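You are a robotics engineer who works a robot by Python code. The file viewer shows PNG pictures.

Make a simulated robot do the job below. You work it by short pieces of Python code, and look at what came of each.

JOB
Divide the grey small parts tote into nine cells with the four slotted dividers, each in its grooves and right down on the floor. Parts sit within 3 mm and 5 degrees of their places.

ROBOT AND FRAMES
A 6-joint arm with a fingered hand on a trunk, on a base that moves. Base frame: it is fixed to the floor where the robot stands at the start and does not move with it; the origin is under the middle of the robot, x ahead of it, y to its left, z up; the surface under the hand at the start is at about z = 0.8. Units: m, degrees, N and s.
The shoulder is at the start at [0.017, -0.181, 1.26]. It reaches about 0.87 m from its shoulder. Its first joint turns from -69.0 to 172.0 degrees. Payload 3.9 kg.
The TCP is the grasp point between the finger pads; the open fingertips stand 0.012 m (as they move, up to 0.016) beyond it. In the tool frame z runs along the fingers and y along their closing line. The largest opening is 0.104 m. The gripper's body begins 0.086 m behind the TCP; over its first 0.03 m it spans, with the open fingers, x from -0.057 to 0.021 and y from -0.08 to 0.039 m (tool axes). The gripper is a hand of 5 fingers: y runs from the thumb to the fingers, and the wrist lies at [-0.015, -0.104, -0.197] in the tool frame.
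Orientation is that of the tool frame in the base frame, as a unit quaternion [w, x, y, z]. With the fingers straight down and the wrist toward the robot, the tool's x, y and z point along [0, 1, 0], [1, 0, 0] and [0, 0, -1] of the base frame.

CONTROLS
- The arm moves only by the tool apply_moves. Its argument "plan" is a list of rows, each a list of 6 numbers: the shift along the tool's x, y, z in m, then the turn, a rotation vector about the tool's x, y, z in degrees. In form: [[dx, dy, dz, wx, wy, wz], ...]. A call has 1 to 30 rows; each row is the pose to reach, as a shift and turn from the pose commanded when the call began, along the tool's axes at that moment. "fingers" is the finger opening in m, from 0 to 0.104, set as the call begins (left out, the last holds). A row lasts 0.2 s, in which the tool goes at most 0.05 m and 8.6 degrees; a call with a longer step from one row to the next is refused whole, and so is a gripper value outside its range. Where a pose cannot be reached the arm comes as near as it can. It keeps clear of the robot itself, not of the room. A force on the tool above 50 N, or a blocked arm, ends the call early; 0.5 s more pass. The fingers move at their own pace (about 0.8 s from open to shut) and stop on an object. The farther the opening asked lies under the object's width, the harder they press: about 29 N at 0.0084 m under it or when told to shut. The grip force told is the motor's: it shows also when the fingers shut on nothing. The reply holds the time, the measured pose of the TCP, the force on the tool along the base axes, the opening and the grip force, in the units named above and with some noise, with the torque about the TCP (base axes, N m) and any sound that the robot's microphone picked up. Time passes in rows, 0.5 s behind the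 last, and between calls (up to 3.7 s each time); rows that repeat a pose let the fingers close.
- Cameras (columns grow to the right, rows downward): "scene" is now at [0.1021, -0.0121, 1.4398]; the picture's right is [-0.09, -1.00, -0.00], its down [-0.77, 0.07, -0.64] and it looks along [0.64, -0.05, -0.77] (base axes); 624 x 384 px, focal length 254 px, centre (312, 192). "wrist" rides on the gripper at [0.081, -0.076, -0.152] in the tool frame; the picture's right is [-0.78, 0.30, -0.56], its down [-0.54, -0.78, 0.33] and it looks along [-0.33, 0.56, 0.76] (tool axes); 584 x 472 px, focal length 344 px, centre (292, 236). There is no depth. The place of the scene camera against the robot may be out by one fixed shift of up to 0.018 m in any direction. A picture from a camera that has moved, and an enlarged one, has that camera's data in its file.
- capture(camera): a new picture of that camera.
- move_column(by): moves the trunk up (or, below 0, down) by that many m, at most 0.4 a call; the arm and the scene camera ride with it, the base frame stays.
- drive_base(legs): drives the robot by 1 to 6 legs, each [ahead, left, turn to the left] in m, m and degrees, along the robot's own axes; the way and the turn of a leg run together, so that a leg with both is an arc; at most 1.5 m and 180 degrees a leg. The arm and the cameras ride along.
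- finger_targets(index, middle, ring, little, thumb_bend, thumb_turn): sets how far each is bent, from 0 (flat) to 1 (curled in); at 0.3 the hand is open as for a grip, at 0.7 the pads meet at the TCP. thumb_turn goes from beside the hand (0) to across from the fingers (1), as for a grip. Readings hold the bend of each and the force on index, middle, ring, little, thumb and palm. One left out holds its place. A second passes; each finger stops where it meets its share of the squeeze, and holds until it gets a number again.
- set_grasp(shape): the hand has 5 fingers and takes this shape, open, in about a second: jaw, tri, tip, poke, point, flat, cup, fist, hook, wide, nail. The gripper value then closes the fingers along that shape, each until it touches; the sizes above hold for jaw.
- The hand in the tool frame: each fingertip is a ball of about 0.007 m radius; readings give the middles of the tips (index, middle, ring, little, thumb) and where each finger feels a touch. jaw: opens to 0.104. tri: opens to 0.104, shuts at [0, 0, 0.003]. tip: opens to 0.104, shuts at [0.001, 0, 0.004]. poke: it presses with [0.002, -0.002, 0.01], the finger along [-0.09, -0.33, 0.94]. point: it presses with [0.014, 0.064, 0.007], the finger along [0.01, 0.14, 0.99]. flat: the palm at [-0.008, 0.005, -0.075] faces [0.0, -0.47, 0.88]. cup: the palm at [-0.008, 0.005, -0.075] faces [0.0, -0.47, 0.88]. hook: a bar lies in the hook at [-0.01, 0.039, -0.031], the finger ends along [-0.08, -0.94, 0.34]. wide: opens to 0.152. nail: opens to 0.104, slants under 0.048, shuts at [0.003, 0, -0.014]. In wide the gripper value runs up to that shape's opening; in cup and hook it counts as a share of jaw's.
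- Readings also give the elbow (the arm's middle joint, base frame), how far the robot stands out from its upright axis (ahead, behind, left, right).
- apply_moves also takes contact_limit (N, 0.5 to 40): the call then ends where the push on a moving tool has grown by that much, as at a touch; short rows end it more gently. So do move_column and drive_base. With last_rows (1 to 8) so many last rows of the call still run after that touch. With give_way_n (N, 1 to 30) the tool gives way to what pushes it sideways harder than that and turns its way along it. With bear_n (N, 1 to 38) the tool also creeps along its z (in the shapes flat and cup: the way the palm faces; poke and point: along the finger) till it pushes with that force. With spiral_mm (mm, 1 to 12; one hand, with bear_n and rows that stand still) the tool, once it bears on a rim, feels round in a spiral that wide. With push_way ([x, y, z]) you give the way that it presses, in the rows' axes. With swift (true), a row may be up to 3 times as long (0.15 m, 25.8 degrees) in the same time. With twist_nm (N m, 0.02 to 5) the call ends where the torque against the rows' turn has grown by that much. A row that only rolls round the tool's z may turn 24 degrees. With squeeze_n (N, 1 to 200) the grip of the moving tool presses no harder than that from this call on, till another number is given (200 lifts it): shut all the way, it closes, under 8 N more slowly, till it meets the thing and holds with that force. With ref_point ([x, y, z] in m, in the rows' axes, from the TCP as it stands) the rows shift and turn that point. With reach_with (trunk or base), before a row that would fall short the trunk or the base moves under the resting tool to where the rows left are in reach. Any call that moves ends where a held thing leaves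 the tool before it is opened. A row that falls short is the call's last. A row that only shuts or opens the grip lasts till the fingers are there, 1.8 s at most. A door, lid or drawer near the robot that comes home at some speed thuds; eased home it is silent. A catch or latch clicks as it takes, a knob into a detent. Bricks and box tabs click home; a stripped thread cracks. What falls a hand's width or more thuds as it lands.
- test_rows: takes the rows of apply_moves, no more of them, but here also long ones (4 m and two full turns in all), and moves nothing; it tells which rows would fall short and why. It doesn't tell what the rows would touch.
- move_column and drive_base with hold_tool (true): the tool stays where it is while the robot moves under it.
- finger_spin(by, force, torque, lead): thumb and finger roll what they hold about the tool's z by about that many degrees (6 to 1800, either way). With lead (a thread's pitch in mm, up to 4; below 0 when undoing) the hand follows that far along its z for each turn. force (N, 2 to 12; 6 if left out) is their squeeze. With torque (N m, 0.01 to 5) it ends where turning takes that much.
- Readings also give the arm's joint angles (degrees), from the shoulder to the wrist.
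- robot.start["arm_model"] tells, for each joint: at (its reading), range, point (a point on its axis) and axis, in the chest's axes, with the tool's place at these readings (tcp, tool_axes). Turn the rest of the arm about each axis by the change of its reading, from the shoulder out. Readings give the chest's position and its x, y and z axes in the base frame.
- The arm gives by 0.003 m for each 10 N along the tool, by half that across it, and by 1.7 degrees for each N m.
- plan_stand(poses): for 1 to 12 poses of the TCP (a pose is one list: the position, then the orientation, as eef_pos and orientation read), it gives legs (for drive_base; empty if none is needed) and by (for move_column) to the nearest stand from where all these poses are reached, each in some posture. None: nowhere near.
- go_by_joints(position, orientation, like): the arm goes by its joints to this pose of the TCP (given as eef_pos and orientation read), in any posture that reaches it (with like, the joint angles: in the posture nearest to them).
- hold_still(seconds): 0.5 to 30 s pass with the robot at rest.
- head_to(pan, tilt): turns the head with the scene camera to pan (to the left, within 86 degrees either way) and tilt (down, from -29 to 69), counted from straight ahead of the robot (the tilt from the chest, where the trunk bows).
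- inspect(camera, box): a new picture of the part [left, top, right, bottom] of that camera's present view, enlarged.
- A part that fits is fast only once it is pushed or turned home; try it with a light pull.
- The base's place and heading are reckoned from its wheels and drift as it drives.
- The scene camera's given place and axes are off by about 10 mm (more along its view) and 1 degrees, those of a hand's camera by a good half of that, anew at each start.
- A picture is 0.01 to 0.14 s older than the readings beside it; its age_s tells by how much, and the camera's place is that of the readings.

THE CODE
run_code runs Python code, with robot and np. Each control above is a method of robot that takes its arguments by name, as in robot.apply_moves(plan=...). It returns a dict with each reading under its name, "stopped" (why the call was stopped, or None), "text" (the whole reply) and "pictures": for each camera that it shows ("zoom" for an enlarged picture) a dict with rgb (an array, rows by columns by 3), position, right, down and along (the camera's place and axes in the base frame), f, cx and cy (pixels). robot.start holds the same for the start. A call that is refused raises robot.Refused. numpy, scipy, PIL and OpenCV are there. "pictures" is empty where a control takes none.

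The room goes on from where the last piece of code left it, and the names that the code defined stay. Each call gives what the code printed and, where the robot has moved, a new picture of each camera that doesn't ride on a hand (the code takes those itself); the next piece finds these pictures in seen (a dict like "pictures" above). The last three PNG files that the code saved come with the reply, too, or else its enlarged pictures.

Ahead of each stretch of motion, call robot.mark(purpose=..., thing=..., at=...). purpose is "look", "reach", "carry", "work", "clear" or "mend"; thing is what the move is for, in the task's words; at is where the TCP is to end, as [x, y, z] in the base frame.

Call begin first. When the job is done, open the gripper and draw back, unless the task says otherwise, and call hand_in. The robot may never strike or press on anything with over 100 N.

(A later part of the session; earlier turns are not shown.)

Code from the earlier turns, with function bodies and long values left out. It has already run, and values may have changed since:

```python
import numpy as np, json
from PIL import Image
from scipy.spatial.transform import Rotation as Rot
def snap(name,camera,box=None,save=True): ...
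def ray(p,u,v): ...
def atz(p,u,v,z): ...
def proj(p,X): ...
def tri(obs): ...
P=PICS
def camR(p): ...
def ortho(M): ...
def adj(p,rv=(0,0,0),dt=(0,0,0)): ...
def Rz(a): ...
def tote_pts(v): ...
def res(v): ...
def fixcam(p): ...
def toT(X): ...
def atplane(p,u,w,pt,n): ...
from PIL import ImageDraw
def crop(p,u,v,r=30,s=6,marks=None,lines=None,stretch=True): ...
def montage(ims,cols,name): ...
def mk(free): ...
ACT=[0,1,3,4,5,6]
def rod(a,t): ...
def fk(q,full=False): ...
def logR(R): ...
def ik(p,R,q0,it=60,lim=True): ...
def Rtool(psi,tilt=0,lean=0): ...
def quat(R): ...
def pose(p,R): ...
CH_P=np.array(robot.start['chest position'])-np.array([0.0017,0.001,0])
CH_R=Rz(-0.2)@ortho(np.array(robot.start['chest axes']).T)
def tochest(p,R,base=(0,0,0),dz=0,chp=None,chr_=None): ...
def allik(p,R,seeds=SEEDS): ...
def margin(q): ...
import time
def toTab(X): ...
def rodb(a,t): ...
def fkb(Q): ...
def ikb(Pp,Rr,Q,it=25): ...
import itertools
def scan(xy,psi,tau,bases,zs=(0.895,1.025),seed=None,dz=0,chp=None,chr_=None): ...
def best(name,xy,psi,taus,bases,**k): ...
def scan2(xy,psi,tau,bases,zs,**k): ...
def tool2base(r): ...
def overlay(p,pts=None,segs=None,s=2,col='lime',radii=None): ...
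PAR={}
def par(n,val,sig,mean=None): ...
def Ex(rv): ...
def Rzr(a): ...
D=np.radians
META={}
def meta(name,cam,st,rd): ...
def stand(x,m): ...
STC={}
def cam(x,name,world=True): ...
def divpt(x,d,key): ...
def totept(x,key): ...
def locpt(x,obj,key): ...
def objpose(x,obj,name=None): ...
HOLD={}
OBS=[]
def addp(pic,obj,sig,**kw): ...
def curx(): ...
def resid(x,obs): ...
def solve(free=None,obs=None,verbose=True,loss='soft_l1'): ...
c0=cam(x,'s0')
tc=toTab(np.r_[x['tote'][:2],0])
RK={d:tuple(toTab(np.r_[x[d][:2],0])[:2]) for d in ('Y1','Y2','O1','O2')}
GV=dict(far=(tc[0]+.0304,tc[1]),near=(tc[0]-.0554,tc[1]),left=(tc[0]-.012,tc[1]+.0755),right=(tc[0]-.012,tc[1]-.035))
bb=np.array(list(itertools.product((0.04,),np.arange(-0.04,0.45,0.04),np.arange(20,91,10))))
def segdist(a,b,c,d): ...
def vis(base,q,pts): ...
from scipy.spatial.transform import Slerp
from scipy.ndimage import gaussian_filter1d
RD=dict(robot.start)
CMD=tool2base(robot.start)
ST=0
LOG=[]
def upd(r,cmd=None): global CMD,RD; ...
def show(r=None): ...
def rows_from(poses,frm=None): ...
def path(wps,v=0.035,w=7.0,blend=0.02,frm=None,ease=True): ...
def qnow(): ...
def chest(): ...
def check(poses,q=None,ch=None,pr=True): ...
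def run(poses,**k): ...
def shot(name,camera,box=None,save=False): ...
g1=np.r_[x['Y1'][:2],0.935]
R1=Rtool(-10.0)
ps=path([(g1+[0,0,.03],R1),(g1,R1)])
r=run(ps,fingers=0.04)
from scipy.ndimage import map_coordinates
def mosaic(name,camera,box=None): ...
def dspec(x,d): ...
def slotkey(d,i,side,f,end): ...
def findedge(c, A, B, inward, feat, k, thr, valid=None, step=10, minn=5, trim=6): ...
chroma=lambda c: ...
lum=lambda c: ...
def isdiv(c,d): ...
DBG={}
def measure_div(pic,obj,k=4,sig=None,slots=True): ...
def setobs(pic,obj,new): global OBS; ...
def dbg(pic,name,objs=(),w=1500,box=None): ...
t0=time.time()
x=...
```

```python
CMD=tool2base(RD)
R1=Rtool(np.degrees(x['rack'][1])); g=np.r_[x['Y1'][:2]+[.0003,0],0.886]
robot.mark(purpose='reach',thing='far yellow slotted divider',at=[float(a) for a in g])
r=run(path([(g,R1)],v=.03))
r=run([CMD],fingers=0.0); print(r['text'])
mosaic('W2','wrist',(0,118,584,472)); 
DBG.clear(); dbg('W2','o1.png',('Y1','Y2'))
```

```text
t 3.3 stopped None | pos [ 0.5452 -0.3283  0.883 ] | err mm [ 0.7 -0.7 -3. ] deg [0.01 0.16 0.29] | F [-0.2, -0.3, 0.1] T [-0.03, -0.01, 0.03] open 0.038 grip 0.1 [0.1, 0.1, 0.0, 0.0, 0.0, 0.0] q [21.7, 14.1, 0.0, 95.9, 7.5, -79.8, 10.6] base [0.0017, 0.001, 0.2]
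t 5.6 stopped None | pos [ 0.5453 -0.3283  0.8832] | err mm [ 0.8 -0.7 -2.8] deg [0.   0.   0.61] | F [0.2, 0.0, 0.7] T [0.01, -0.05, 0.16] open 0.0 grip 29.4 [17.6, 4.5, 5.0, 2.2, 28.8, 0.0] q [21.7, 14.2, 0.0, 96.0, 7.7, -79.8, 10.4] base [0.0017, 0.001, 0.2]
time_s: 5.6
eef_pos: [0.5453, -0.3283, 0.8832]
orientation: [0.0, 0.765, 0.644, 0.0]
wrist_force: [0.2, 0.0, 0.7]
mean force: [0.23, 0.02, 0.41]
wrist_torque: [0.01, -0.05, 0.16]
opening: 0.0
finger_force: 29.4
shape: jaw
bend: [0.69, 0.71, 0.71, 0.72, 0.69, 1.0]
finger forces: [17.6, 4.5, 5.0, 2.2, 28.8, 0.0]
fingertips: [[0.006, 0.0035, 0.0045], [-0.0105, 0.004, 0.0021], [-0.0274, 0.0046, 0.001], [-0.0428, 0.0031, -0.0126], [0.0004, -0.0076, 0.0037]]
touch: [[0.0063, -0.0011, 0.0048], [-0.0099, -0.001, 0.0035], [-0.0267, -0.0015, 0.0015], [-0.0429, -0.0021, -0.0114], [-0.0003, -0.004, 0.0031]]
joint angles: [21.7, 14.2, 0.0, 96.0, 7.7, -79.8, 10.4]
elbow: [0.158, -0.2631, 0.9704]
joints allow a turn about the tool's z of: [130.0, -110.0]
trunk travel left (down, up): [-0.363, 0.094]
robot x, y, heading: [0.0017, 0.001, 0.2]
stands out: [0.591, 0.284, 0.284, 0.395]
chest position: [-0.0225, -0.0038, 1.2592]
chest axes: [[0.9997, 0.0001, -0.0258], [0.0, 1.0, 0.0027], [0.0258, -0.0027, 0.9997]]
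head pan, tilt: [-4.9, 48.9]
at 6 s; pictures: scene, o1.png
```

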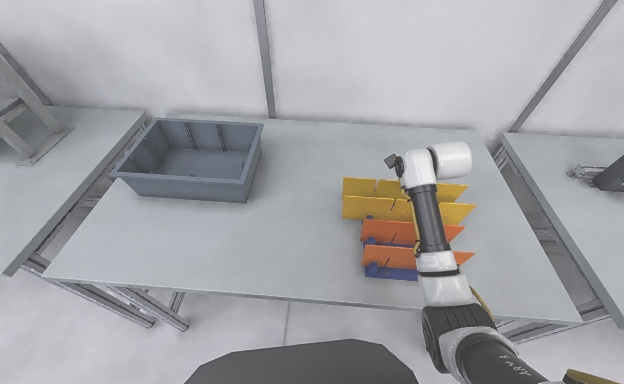

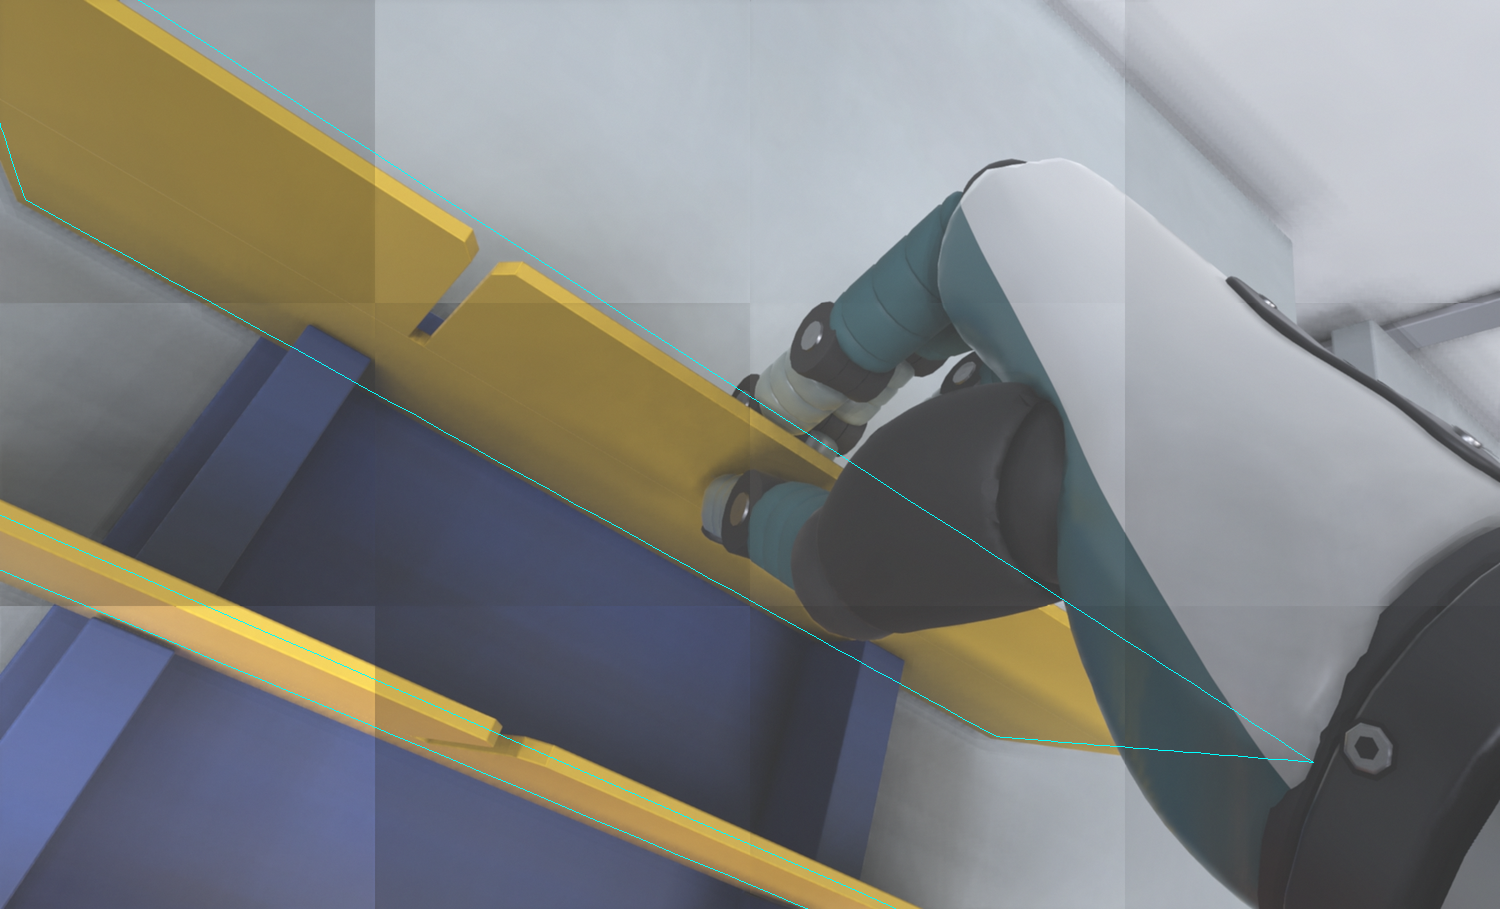

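```python
import re
def truecmd():
    # commanded position from test_rows' fingertip report (nothing moves)
    R=CMD[1]; ft=np.array(RD['fingertips']); est=[]
    for i in range(5):
        d=np.ones(3)*(i-2)*0.0002
        t=robot.test_rows(plan=[[float(a) for a in np.r_[R.T@d,0,0,0]]])['text']
        T=np.array(json.loads(re.search(r'base frame\): (\[\[.*?\]\])',t).group(1)))
        est.append((T-ft@R.T).mean(0)-d)
    return np.mean(est,0)
print('true cmd',truecmd(),'mine',CMD[0],'meas',RD['eef_pos'])
up=CMD[0].copy(); up[2]=1.022
ps=path([(up,CMD[1])],v=.03); ps=[(CMD[0]+[0,0,.005],CMD[1])]+ps
check(ps)
robot.mark(purpose='carry',thing='far yellow slotted divider',at=[float(a) for a in up])
r=run(ps); print(r['fingertips'],r['touch'])
print('true cmd',truecmd(),'mine',CMD[0],'meas',RD['eef_pos'])
mosaic('W3','wrist'); mosaic('S3','scene',(335,110,540,295))
DBG.clear(); dbg('W3','o1.png',('Y2','O1'),w=1200); dbg('S3','o2.png',('Y2','O1'),w=1200)
```

```text
true cmd [ 0.5466 -0.3285  0.8847] mine [ 0.5445 -0.3276  0.886 ] meas [0.5453, -0.3283, 0.8832]
ik ok True min margin 14.0 max step 4.5 end [  34.   17.  105.   10. -101.   11.]
t 7.5 stopped None | pos [ 0.5476 -0.3302  1.0205] | err mm [ 3.1 -2.6 -1.5] deg [0.01 0.16 0.04] | F [0.4, 0.8, -1.3] T [0.01, -0.01, -0.02] open 0.0 grip 28.8 [19.5, 3.6, 3.5, 0.4, 27.1, 0.0] q [34.6, 16.3, 0.0, 104.7, 10.2, -101.2, 11.2] base [0.0017, 0.001, 0.2]
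[[0.0059, 0.0039, 0.0037], [-0.0105, 0.004, 0.0021], [-0.0268, 0.0021, -0.0001], [-0.0416, 0.0017, -0.0131], [0.0002, -0.0078, 0.0033]] [[0.007, -0.0001, 0.0044], [-0.0096, -0.0008, 0.0017], [-0.0272, -0.0031, 0.0003], [-0.042, -0.0044, -0.0129], [0.0011, -0.0037, 0.003]]
true cmd [ 0.5469 -0.3282  1.0206] mine [ 0.5445 -0.3276  1.022 ] meas [0.5476, -0.3302, 1.0205]
at 7 s; pictures: scene, o1.png, o2.png
```

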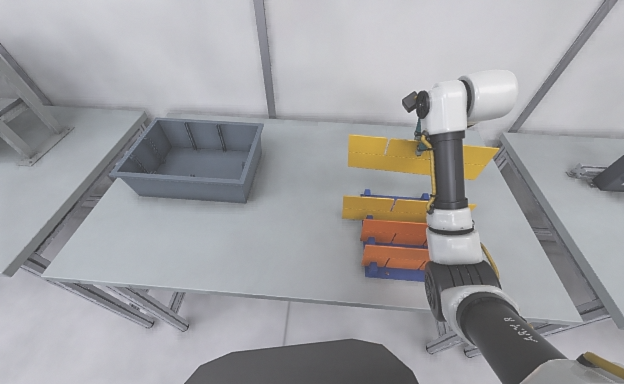

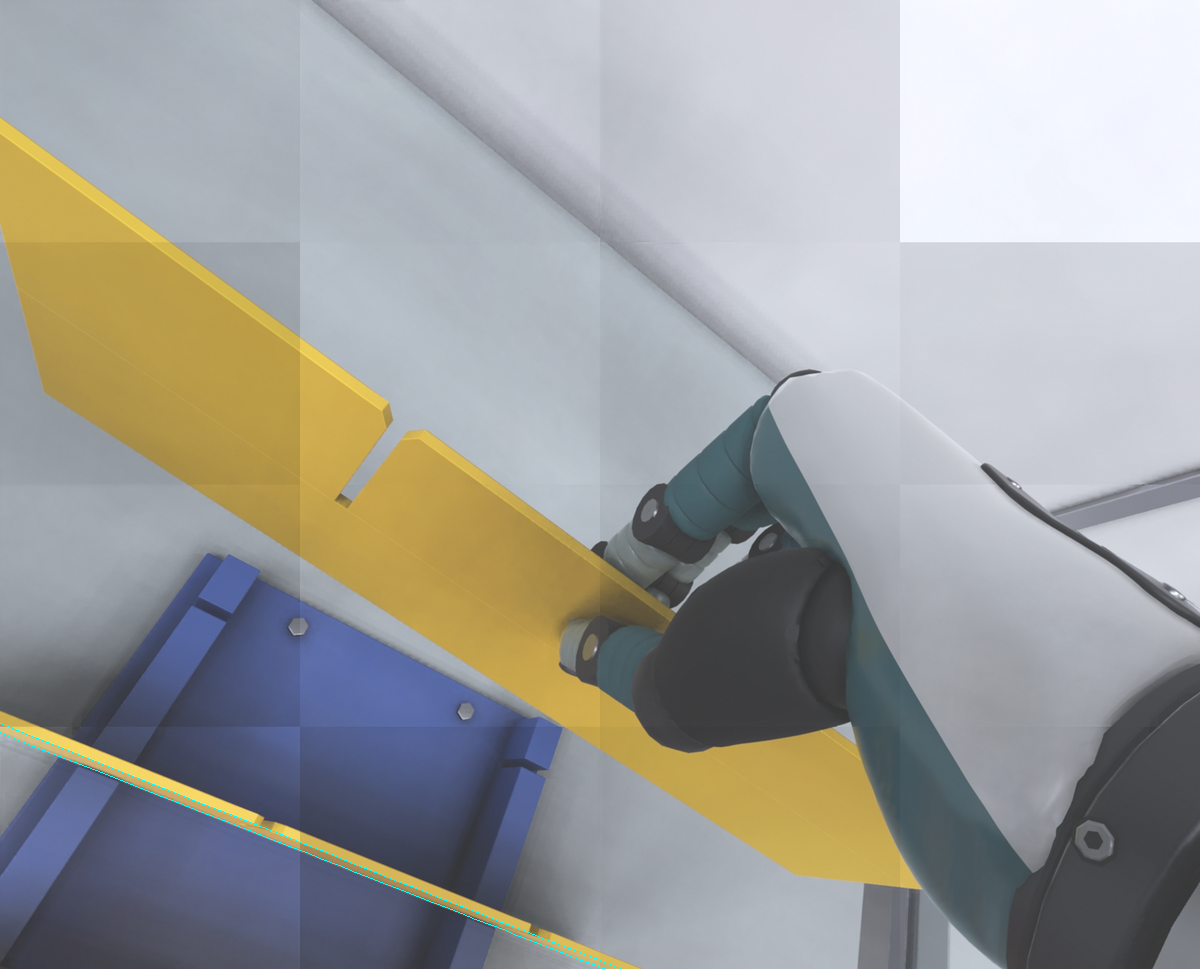

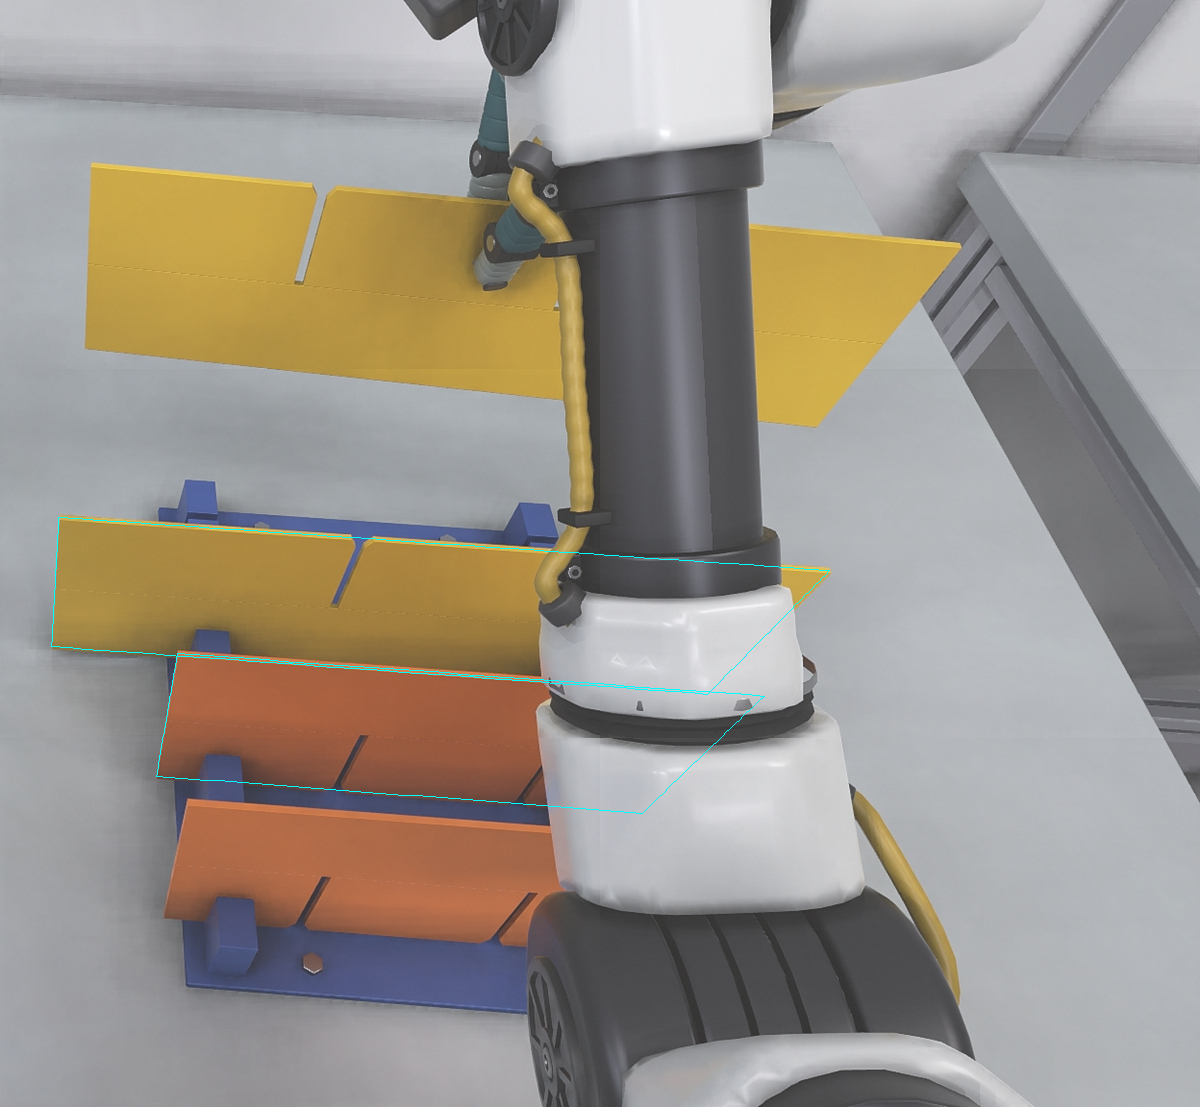

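```python
L_=[]
for n in ('w0','W1','W2','W3'):
    t,R=META[n]['tool']; p=P[n]; Rc=R.T@ortho(camR(p)); tc_=R.T@(p['position']-t); L_.append((Rc,tc_)); print(n,tc_*1000,np.degrees(logR(Rc@L_[0][0].T)),p['age_s'])
WC_R=ortho(sum(a for a,b in L_)); WC_T=np.mean([b for a,b in L_],0)
def toolfromcam(p):
    R=ortho(camR(p))@WC_R.T; return np.array(p['position'])-R@WC_T,R
def toolnow(): return toolfromcam(robot.capture(camera='wrist')['pictures']['wrist'])
STOP=0
def meta(name,cam_,st,rd):
    META[name]=dict(cam=cam_,st=st,base=np.array(rd['robot x, y, heading']),tool=toolnow(),stop='n%d'%len(LOG))
    if META[name]['stop'] not in PAR: par(META[name]['stop'],np.zeros(6),[.0003]*3+[D(.08)]*3)
for n in META:
    k={'1':('n1','W1'),'2':('n3','W2'),'3':('n4','W3')}.get(n[1],('n0','w0')); META[n]['stop']=k[0]; META[n]['tool']=toolfromcam(P[k[1]])
    if k[0] not in PAR: par(k[0],np.zeros(6),[.0003]*3+[D(.08)]*3)
def toolw(x,m):
    t,R=m['tool']; e=x[m['stop']]; SR,St=stand(x,m); return SR@Ex(e[3:])@R,SR@(t+e[:3])+St
def cam(x,name):
    p=P[name]; m=META[name]
    if m['cam']=='scene':
        if '_R' not in p: p['_R']=ortho(camR(p))
        R=p['_R']; t=np.array(p['position'])+R@x['sc_dt']+Rzr(D(m['base'][2]))@x['sc_sh']; R=R@Ex(x['sc_rv'])
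        if 'h'+m['stop'] in x: R=Ex(x['h'+m['stop']])@R
        SR,St=stand(x,m); R=SR@R; t=SR@t+St
    else:
        Rt,tt_=toolw(x,m); R=Rt@WC_R; t=tt_+Rt@WC_T+R@x['wr_dt']; R=R@Ex(x['wr_rv'])
    return dict(position=t,right=R[:,0],down=R[:,1],along=R[:,2],f=p['f'],cx=p['cx'],cy=p['cy'],rgb=p['rgb'])
def objpose(x,obj,name=None):
    if obj.startswith('tote'): v=x[obj]; return Rzr(v[2]),np.array([v[0],v[1],x['zt'][0]])
    if obj in ('Y1','Y2','O1','O2'):
        v=x[obj]; return Rzr(x['rack'][1]+v[2])@Ex([0,v[3],0]),np.array([v[0],v[1],x['zt'][0]+x['rack'][0]])
    R,t=toolw(x,META[name])
    if obj=='tool': return R,t
    v=x[obj]; Ro=R@HOLD[obj]@Ex(v[3:]); return Ro,t+R@v[:3]-Ro@np.array([0,0,.075])
HOLD['Y1h']=Rtool(0).T
par('Y1h',[0,-.002,0,0,0,D(-4)],[.005,.005,.005,.1,.1,.1])
def refine(pairs,ks=(25,8,3),free=None,verbose=True):
    for k in ks:
        DBG.clear()
        for pic,ob in pairs:
            kk=k if META[pic]['cam']=='wrist' else max(2.5,k*.5)
            setobs(pic,ob,(measure_tote if ob.startswith('tote') else measure_div)(pic,ob,k=kk))
        if free is None: x=solve(verbose=verbose and k==ks[-1])
        else: x=solve(free,[o for o in OBS if (o[0],o[1]) in pairs],verbose=verbose and k==ks[-1])
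    return x
refine([('W3','Y1h'),('S3','Y1h')],ks=(30,20,8),free=['Y1h'])
x=refine([('W3','Y1h'),('S3','Y1h'),('W3','Y2'),('W2','Y2'),('S3','Y2'),('S3','O1'),('S3','O2')],ks=(8,3))
dbg('W3','o1.png',('Y1h','Y2'),w=1200); dbg('S3','o2.png',('Y1h','Y2','O1'),w=1200)
```

```text
w0 [  80.723   -75.1696 -153.1926] [0. 0. 0.] 0.109
W1 [  79.6992  -76.9741 -152.5   ] [-0.0041 -0.0022 -0.2118] 0.105
W2 [  81.0069  -76.1259 -153.4   ] [ 0.0509  0.0313 -0.1445] 0.107
W3 [  81.8251  -75.7239 -151.5082] [-0.0221  0.0705 -0.0732] 0.097
chi2 62.2 n 22 it 2
Y1h [  1.3445  -2.8459   2.2501 -24.0762  20.5991 -89.1342] +- [0.1 0.1 0.1 0.6 0.9 0.4]
  big S3 Y1h ['TLn', 'TRn'] [1.1 0.2]
  big S3 Y1h ['TRn', 'BRn'] [-2.4 -2. ]
chi2 128.2 n 286 it 2
sc_rv [ 3.3863 23.691   4.264 ] +- [0.8 2.8 3.3]
sc_dt [1.6498 4.1776 6.6569] +- [6.3 6.3 7.8]
sc_sh [-0.7107 -2.232  -8.3341] +- [6.9 6.4 7.2]
wr_rv [ 2.8425 -5.7798  4.2505] +- [2.5 1.9 3.4]
wr_dt [  0.8369  -2.9019 -12.4804] +- [0.6 0.7 1.6]
zt [798.8529] +- [3.9]
dv [341.1916 241.7696   7.6695 102.8043   3.0333  51.6682   4.9099] +- [1.  0.7 0.1 0.4 0.  0.2 0.1]
sl [ 74.628  -34.7463  29.8439 -54.6911] +- [0.2 0.1 0.1 0.2]
tt [244.4734 344.7197 113.5183  13.9022   7.7591   3.5003   4.0027] +- [1.6 2.3 0.8 0.2 0.7 0.7 0.7]
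tote [ 738.2185  270.4065 -179.2869] +- [4.8 2.7 4.3]
rack [   8.2784 -180.7699] +- [3.7 5. ]
Y1 [ 545.509  -328.6238    0.2094    3.5729] +- [1.  0.9 2.6 1.7]
Y2 [ 477.1283 -316.1108    0.0101    2.7757] +- [0.9 0.8 2.6 1.3]
O1 [ 408.7046 -303.5839   -0.1829    2.7454] +- [1.  0.9 2.6 1.4]
O2 [ 340.3087 -291.0242   -0.1234    2.514 ] +- [1.  1.  2.6 1.4]
sw [1.9227] +- [0.1]
n0 [-0.0653 -0.1632 -0.0886  0.5119 -0.0808  0.5146] +- [0.3 0.3 0.3 1.  1.  0.8]
n1 [ 0.4477  0.1115 -0.2703  0.1274  0.7162 -0.6699] +- [0.2 0.2 0.3 1.1 1.  0.8]
n3 [ 0.4004 -0.0732  0.0455 -0.0765 -0.7545 -0.8011] +- [0.2 0.3 0.3 1.4 1.  0.8]
n4 [-0.7703  0.1321  0.3222 -0.3251  0.3365  0.7344] +- [0.2 0.2 0.2 1.1 0.9 0.8]
Y1h [  0.6754  -1.8836   2.1119 -24.7132  17.9908 -88.0793] +- [0.8 1.  1.2 1.4 2.1 4.2]
  big d0b O1 TLn [1.3 0.2]
  big d0b O2 TLn [1.7 0.6]
  big W1 Y2 ['BLn', 'BRn'] [-3.9  0.4]
at 7 s; pictures: o1.png, o2.png
```

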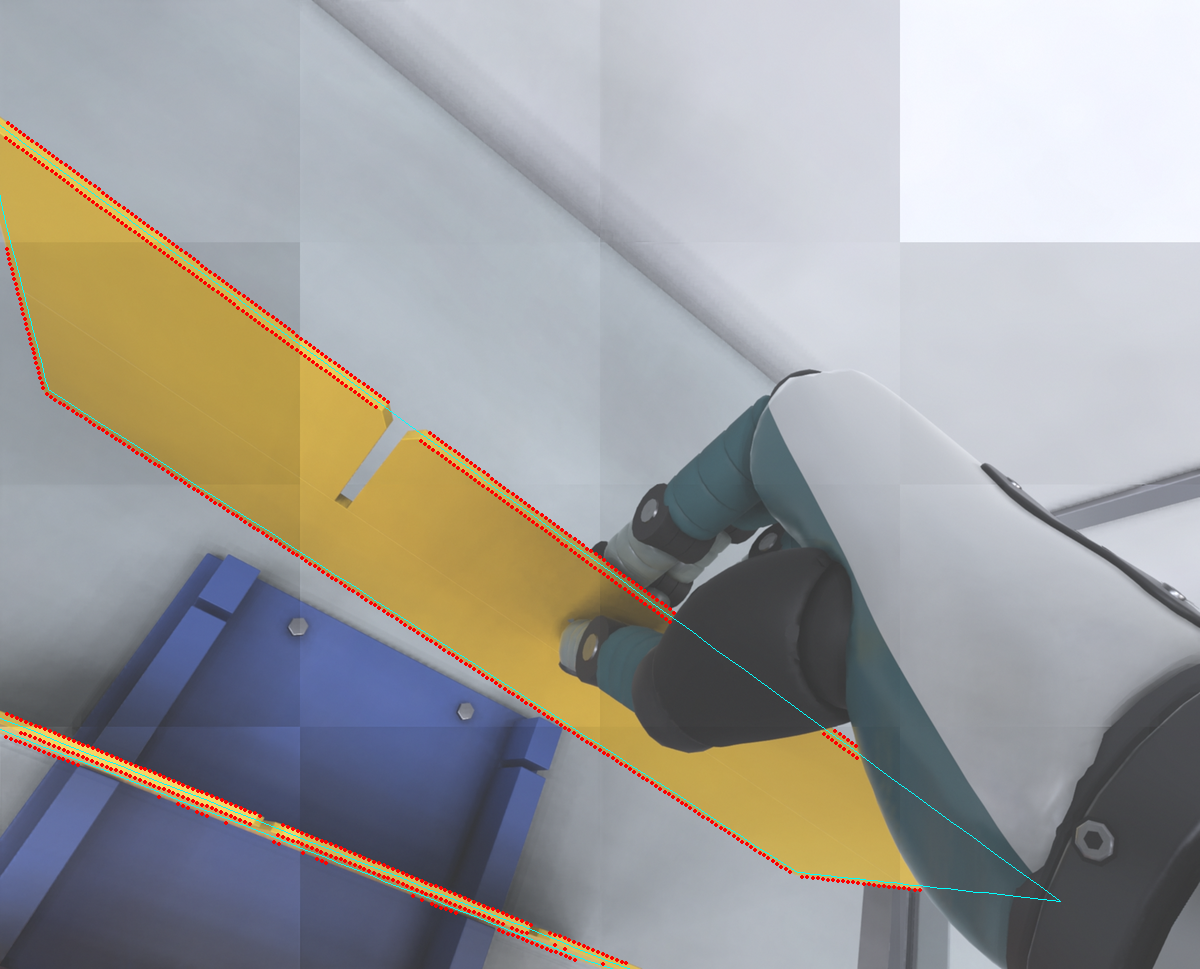

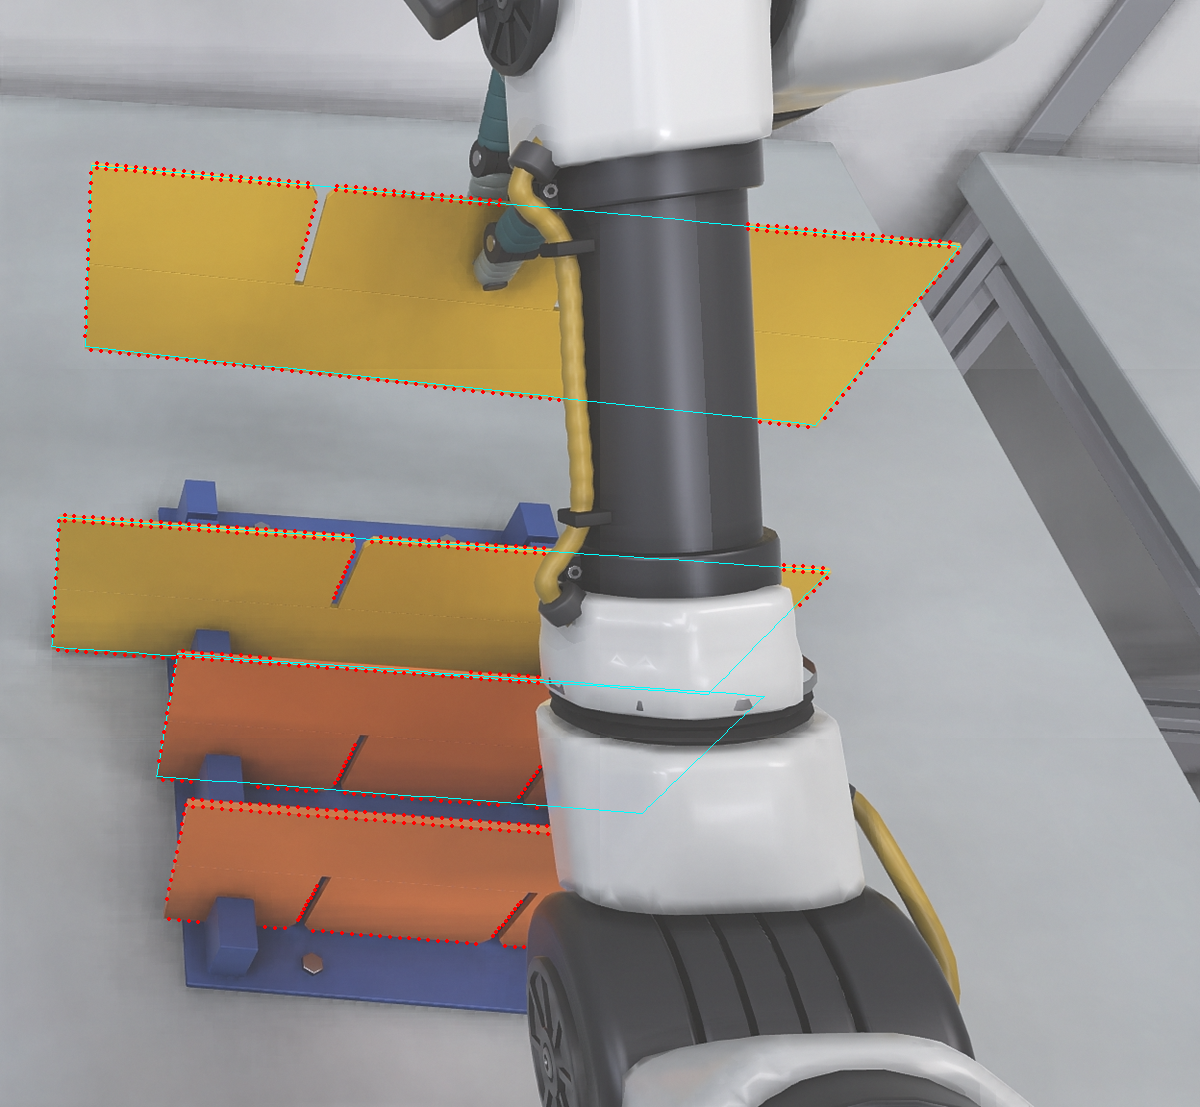

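```python
TY=-10.3
for n in list(PAR):
    if re.fullmatch(r'n\d+',n): PAR[n]['s'][:3]=.0006
def basew():
    b=np.array(RD['robot x, y, heading']); SR,St=stand(curx(),dict(st=ST)); p=SR@np.r_[b[:2],0]+St
    return np.array([p[0],p[1],b[2]+np.degrees(np.arctan2(SR[1,0],SR[0,0]))])
def leg(frm,to):
    d=(Rz(frm[2]).T@np.r_[np.array(to[:2])-frm[:2],0])[:2]; th=D(to[2]-frm[2])
    if abs(th)>1e-4: d=(Rzr(-th/2)[:2,:2]@d)*(th/2)/np.sin(th/2)
    return [float(d[0]),float(d[1]),float(np.degrees(th))]
def tabstand(X,Y,h): p=Rz(TY)@[X,Y,0]; return np.array([p[0],p[1],h+TY])
def arcpts(frm,lg,n=12):
    out=[]
    for s in np.linspace(0,1,n):
        th=D(lg[2])*s; d=np.array(lg[:2])*s
        if abs(th)>1e-6: d=Rzr(th/2)[:2,:2]@d*np.sin(th/2)/(th/2)
        out.append(np.r_[frm[:2]+Rz(frm[2])[:2,:2]@d,frm[2]+np.degrees(th)])
    return np.array(out)
def drive(stands,purpose,thing,**k):
    global ST
    b=basew(); legs=[]; f=b
    for s in stands: legs.append(leg(f,s)); f=s
    bo=np.array(RD['robot x, y, heading']); e=bo
    for lg in legs: e=arcpts(e,lg)[-1]
    at=Rz(e[2]-bo[2])@(CMD[0]-np.r_[bo[:2],0])+np.r_[e[:2],0]
    robot.mark(purpose=purpose,thing=thing,at=[float(a) for a in at])
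    r=robot.drive_base(legs=legs,**k); upd(r); print('legs',np.round(legs,3),'expected',e); show()
    if r['stopped']: print(r['text'])
    SR,St=stand(curx(),dict(st=ST)); ST+=1; c_=np.r_[RD['robot x, y, heading'][:2],0]; STC[ST]=c_[:2]
    par('st%d'%ST,[*(SR@c_+St-c_)[:2],np.arctan2(SR[1,0],SR[0,0])],[.03,.03,D(3)])
    return r
tgt=tabstand(.025,.24,40); lg=leg(basew(),tgt); print(lg); print(np.array([toTab(np.r_[a[:2],0])[:2] for a in arcpts(basew(),lg,6)]))
r=drive([tgt],'carry','far yellow slotted divider'); print(r['text'])
shot('w4','wrist',save=True)
```

```text
[0.1244575980137637, 0.2081691608992151, 29.500000000000004]
[[0.0015 0.0013]
 [0.016  0.0475]
 [0.0257 0.0951]
 [0.0305 0.1433]
 [0.0302 0.1918]
 [0.025  0.24  ]]
legs [[ 0.124  0.208 29.5  ]] expected [ 0.0675  0.2317 29.7   ]
t 10.0 stopped None | pos [0.7012 0.219  1.02  ] | err mm [0. 0. 0.] deg [0. 0. 0.] | F [0.0, 0.1, -0.7] T [0.02, 0.0, -0.01] open 0.0 grip 29.0 [18.9, 3.4, 3.6, 0.0, 26.0, 0.1] q [34.5, 16.4, 0.0, 104.8, 10.2, -101.2, 11.2] base [0.0636, 0.2317, 29.8]
time_s: 10.0
eef_pos: [0.7012, 0.219, 1.02]
orientation: [-0.001, 0.578, 0.816, -0.002]
wrist_force: [0.0, 0.1, -0.7]
wrist_torque: [0.02, 0.0, -0.01]
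opening: 0.0
finger_force: 29.0
shape: jaw
bend: [0.68, 0.71, 0.71, 0.72, 0.7, 1.0]
finger forces: [18.9, 3.4, 3.6, 0.0, 26.0, 0.1]
fingertips: [[0.0054, 0.0048, 0.0049], [-0.0111, 0.0048, 0.0026], [-0.0284, 0.0011, 0.0001], [-0.0416, 0.0017, -0.0131], [0.0013, -0.0062, 0.0034]]
touch: [[0.0057, 0.0015, 0.005], [-0.0105, -0.0012, 0.0016], [-0.0269, -0.003, -0.0003], -, [0.0004, -0.0028, 0.0029]]
joint angles: [34.5, 16.4, 0.0, 104.8, 10.2, -101.2, 11.2]
elbow: [0.3894, 0.1006, 1.0107]
trunk travel left (down, up): [-0.363, 0.094]
robot x, y, heading: [0.0636, 0.2317, 29.8]
stands out: [0.592, 0.314, 0.284, 0.395]
chest position: [0.0475, 0.2185, 1.2594]
chest axes: [[0.8665, 0.4986, -0.026], [-0.4987, 0.8668, 0.0027], [0.0239, 0.0107, 0.9997]]
head pan, tilt: [-4.9, 48.9]
at 10 s; pictures: scene, w4.png
```

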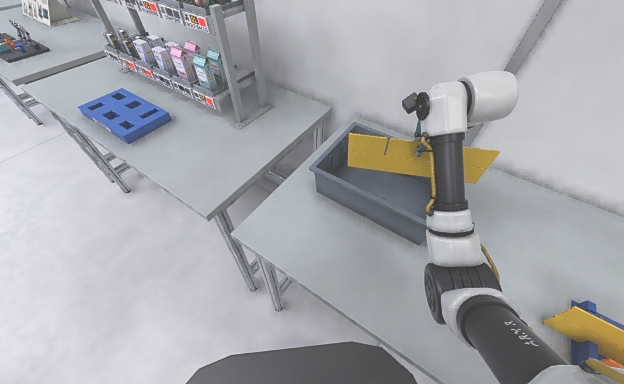

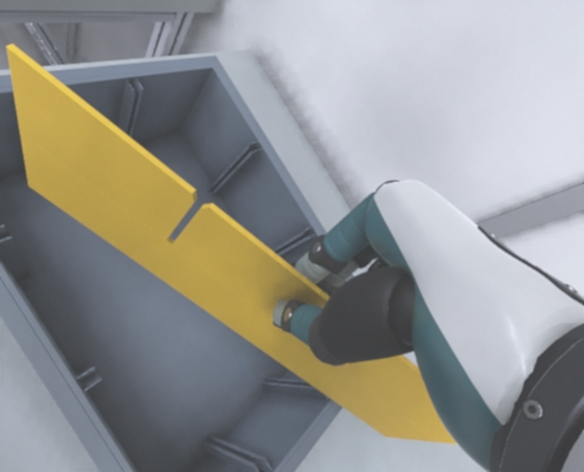

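```python
def istote(c): return (c[...,2]-c[...,0]>3)&(c[...,2]-c[...,0]<60)&(c[...,1]-c[...,0]<32)
def measure_tote(pic,obj,k=4,sig=None):
    x=curx(); c=cam(x,pic); R,t=objpose(x,obj,pic); W=lambda key:R@locpt(x,obj,key)+t; loc=R.T@(c['position']-t); out=[]
    sig=sig or (.4 if META[pic]['cam']=='scene' else .7)
    for a,b,m in (('FL','FR',(1,0,0)),('NL','NR',(-1,0,0)),('FL','NL',(0,1,0)),('FR','NR',(0,-1,0))):
        m=np.array(m,float); E=[]
        E.append(('i_',R@m,lambda i,o:istote(i)&istote(o),1.5))
        sees=(loc-locpt(x,obj,'o_'+a))@m>0
        if sees: E.append(('o_',-R@m,lambda i,o:istote(i)&istote(o),1.2))
        else: E.append(('o_',R@m,lambda i,o:istote(o)&(chroma(i)<15)&(lum(i)>lum(o)+12),3))
        if (loc-locpt(x,obj,'o_'+a))@m>0.08: E.append(('b_',R@m,lambda i,o:(chroma(i)<15)&(chroma(o)<5)&(lum(i)>lum(o)+12),3))
        for pre,inw,valid,thr in E:
            r=findedge(c,W(pre+a),W(pre+b),inw,lum,k,thr,valid,minn=7,trim=15)
            if r is not None: out.append((pic,obj,[pre+a,pre+b],r[0],sig*(1 if r[1]>14 else 1.6)*(2 if pre=='b_' else 1))); DBG.setdefault(pic,[]).append(r[2])
    return out
mosaic('W4','wrist'); mosaic('S4','scene',(300,112,508,300))
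def newhold(new,old): HOLD[new]=HOLD[old]; par(new,PAR[old]['v'],[.005,.005,.005,.1,.1,.1])
newhold('Y1i','Y1h'); PAR['Y1i']['v'][5]=D(-9)
DBG.clear(); dbg('W4','o1.png',('Y1i','tote'),w=1300); dbg('S4','o2.png',('Y1i','tote'),w=1300)
```

```text
at 10 s; pictures: o1.png, o2.png
```

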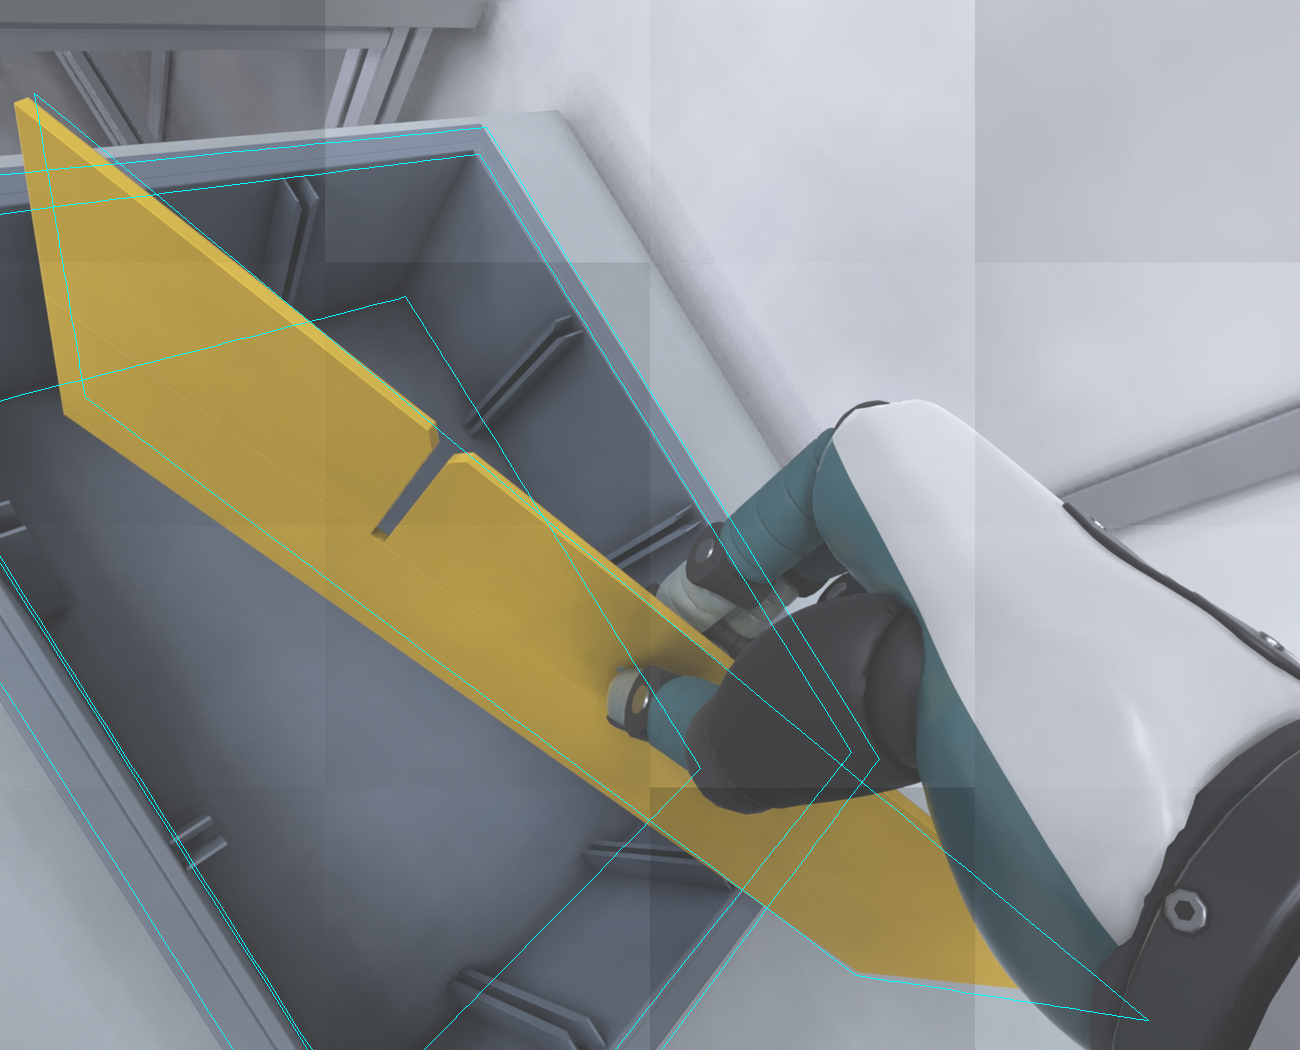

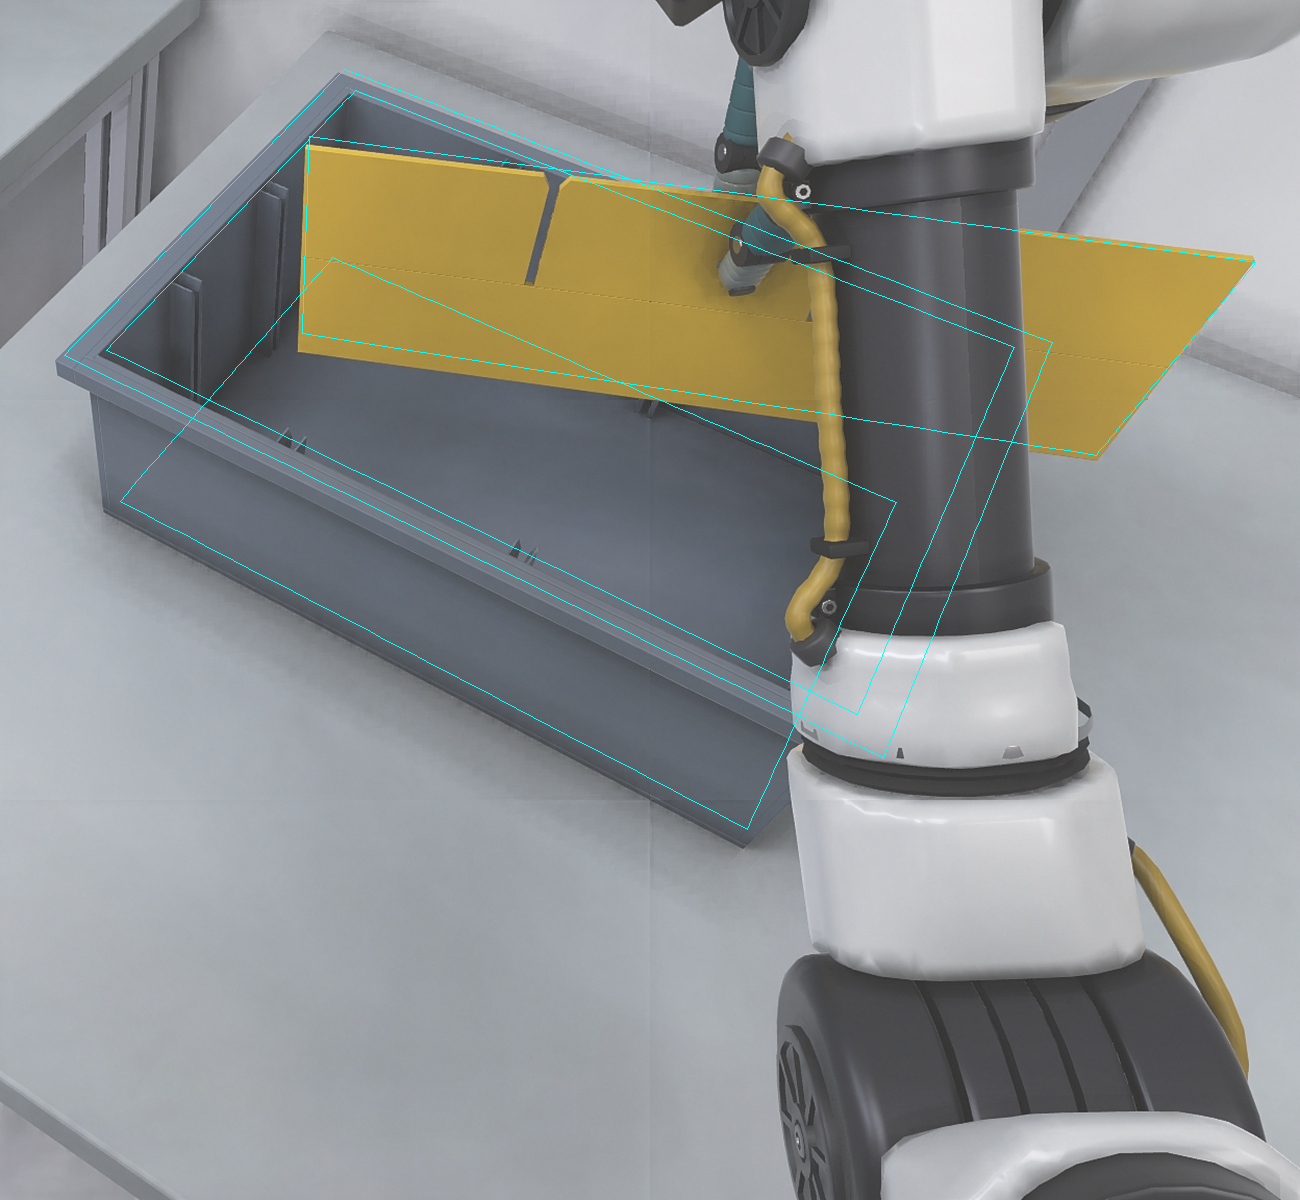

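```python
def seedfit(free,L,w=1300):
    ob=[]
    for pic,obj,dct in L:
        s=P[pic]['rgb'].shape[1]/w
        for k,uv in dct.items(): ob.append((pic,obj,k,np.array(uv)*s,3.))
    solve(free,ob)
seedfit(['st1','Y1i'],[('S4','tote',dict(i_FL=(351,92),i_NL=(98,353),o_FL=(339,72),o_NL=(56,360),b_NL=(103,511),b_NR=(744,847))),('W4','tote',dict(i_FL=(475,151),o_FL=(482,124))),
 ('S4','Y1i',dict(TLn=(306,149),BLn=(298,352),BRn=(1098,460),TRn=(1256,260))),('W4','Y1i',dict(TLn=(15,103),BLn=(63,413),BRn=(856,970)))])
prs=[('W4','Y1i'),('S4','Y1i'),('W4','tote'),('S4','tote')]
refine(prs,ks=(12,6),free=['st1','Y1i'])
par('hn5',[0,0,0],D(.05))
x=refine(prs+[('T1','tote')],ks=(6,3))
dbg('W4','o1.png',('Y1i','tote'),w=1300); dbg('S4','o2.png',('Y1i','tote'),w=1300); dbg('T1','o3.png',('tote',),w=1248)
```

```text
chi2 20.8 n 30 it 4
st1 [ 2.4961 -2.9635  1.0361] +- [0.8 2.3 3. ]
Y1i [   0.3999   -1.0537    3.0226  -19.9683   49.5436 -130.9033] +- [0.6 0.5 0.5 4.3 5.8 3.1]
chi2 406.7 n 50 it 7
st1 [ 1.8965  0.5287 -4.4653] +- [0.1 0.4 0.6]
Y1i [   0.721    -0.6522    4.6884  -18.0865   55.7041 -133.5801] +- [0.1 0.1 0.1 0.7 1.2 0.4]
  big W4 Y1i ['TLf', 'TRf'] [-0.5 -5.5]
  big W4 Y1i ['TLn', 'TRn'] [ 0.3 -5.2]
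  big W4 Y1i ['BLn', 'BRn'] [-0.4 -5.2]
  big W4 Y1i ['TLn', 'BLn'] [ 4.8 -0.3]
  big W4 Y1i [<function slotkey.<locals>.fn at 0x7fa0100b5120>, <function slotkey.<locals>.fn at 0x7fa0100b51c0>] [-2.9 -4. ]
  big S4 Y1i ['TLf', 'TRf'] [ 2.7 -0.3]
  big S4 Y1i ['TLn', 'TRn'] [2.7 0.2]
  big S4 Y1i ['BLn', 'BRn'] [2.8 0.9]
  big S4 Y1i ['TLn', 'BLn'] [1.9 1.1]
  big W4 tote ['i_FL', 'i_FR'] [-2.5 -2.4]
  big W4 tote ['o_FL', 'o_FR'] [-3.  -2.7]
  big W4 tote ['i_NL', 'i_NR'] [0.8 2.7]
  big W4 tote ['o_NL', 'o_NR'] [-2.7 -1.2]
  big W4 tote ['i_FL', 'i_NL'] [0.  2.3]
  big W4 tote ['o_FL', 'o_NL'] [-0.2  2.4]
  big S4 tote ['i_FL', 'i_FR'] [1.8 2. ]
  big S4 tote ['o_FL', 'o_FR'] [1.4 1.9]
  big S4 tote ['i_NL', 'i_NR'] [2.7 2.9]
  big S4 tote ['i_FL', 'i_NL'] [-1.1 -0.1]
  big S4 tote ['o_FL', 'o_NL'] [-1.2 -0.1]
chi2 179.6 n 350 it 2
sc_rv [ 3.6334 23.1434  3.7035] +- [0.6 3.1 3.7]
sc_dt [3.0795 5.0518 4.4453] +- [6.3 6.3 7.8]
sc_sh [-0.2492 -0.6903 -7.8153] +- [6.9 6.4 7.2]
wr_rv [ 4.9877 -4.8459  4.5329] +- [2.8 1.9 3.7]
wr_dt [  0.7245  -2.4382 -12.682 ] +- [0.6 0.8 1.6]
zt [798.0316] +- [1.8]
dv [343.0749 243.1359   7.6491 103.6835   3.0608  52.0787   4.941 ] +- [1.6 1.1 0.1 0.5 0.  0.3 0.1]
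sl [ 74.9141 -34.9739  30.0249 -54.9996] +- [0.4 0.2 0.2 0.3]
tt [246.1236 345.9321 113.866   14.0034   7.7377   3.4588   3.8662] +- [1.1 1.6 0.6 0.1 0.7 0.7 0.7]
tote [ 739.2008  272.5152 -177.9658] +- [3.5 2.7 4.8]
rack [   7.0807 -180.0322] +- [0.7 5.5]
Y1 [ 546.9089 -329.7446    0.1027    0.7357] +- [1.  1.  2.6 1.5]
Y2 [ 478.0881 -317.258     0.0251    0.3063] +- [1.  1.  2.6 1.1]
O1 [ 409.2105 -304.7379   -0.1371    0.8361] +- [1.  1.1 2.6 1.3]
O2 [ 340.3807 -292.1448   -0.0717    0.9679] +- [1.2 1.3 2.6 1.2]
sw [1.9882] +- [0.1]
n0 [ 0.0007 -0.554   0.3199  0.387   0.1539  0.6556] +- [0.4 0.4 0.4 1.  1.  0.7]
n1 [ 1.2252 -0.4105 -0.5113  0.2165  0.8287 -0.6196] +- [0.3 0.3 0.4 1.  1.  0.7]
n3 [ 1.3164 -0.2395  0.1548 -0.117  -0.9198 -0.7069] +- [0.3 0.6 0.6 1.4 1.  0.7]
n4 [-0.2215 -0.2468  0.9223 -0.5945 -0.0703  0.8927] +- [0.3 0.4 0.3 1.1 0.9 0.7]
Y1h [  0.173   -1.504    3.6452 -24.7115  14.8357 -87.4916] +- [0.8 1.  1.3 1.4 1.8 4.8]
st1 [ 2.819  -0.1693 -0.774 ] +- [2.8 2.5 1. ]
n5 [-0.6768  0.0418 -0.2118  0.1846  0.2389 -0.4037] +- [0.3 0.3 0.3 1.  1.  1. ]
Y1i [   0.0661   -0.6445    4.0889  -24.0955   49.9901 -130.9517] +- [0.8 1.  1.3 1.1 1.7 4.8]
hn5 [-0.3157 -1.2153  0.2441] +- [0.6 0.4 0.6]
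  big d0b O1 TLn [1.4 0.2]
  big d0b O2 TLn [1.8 0.6]
  big t0b tote b_FR [-0.3 -1.4]
  big W1 Y2 ['BLn', 'BRn'] [-3.9  0.5]
at 10 s; pictures: o1.png, o2.png, o3.png
```

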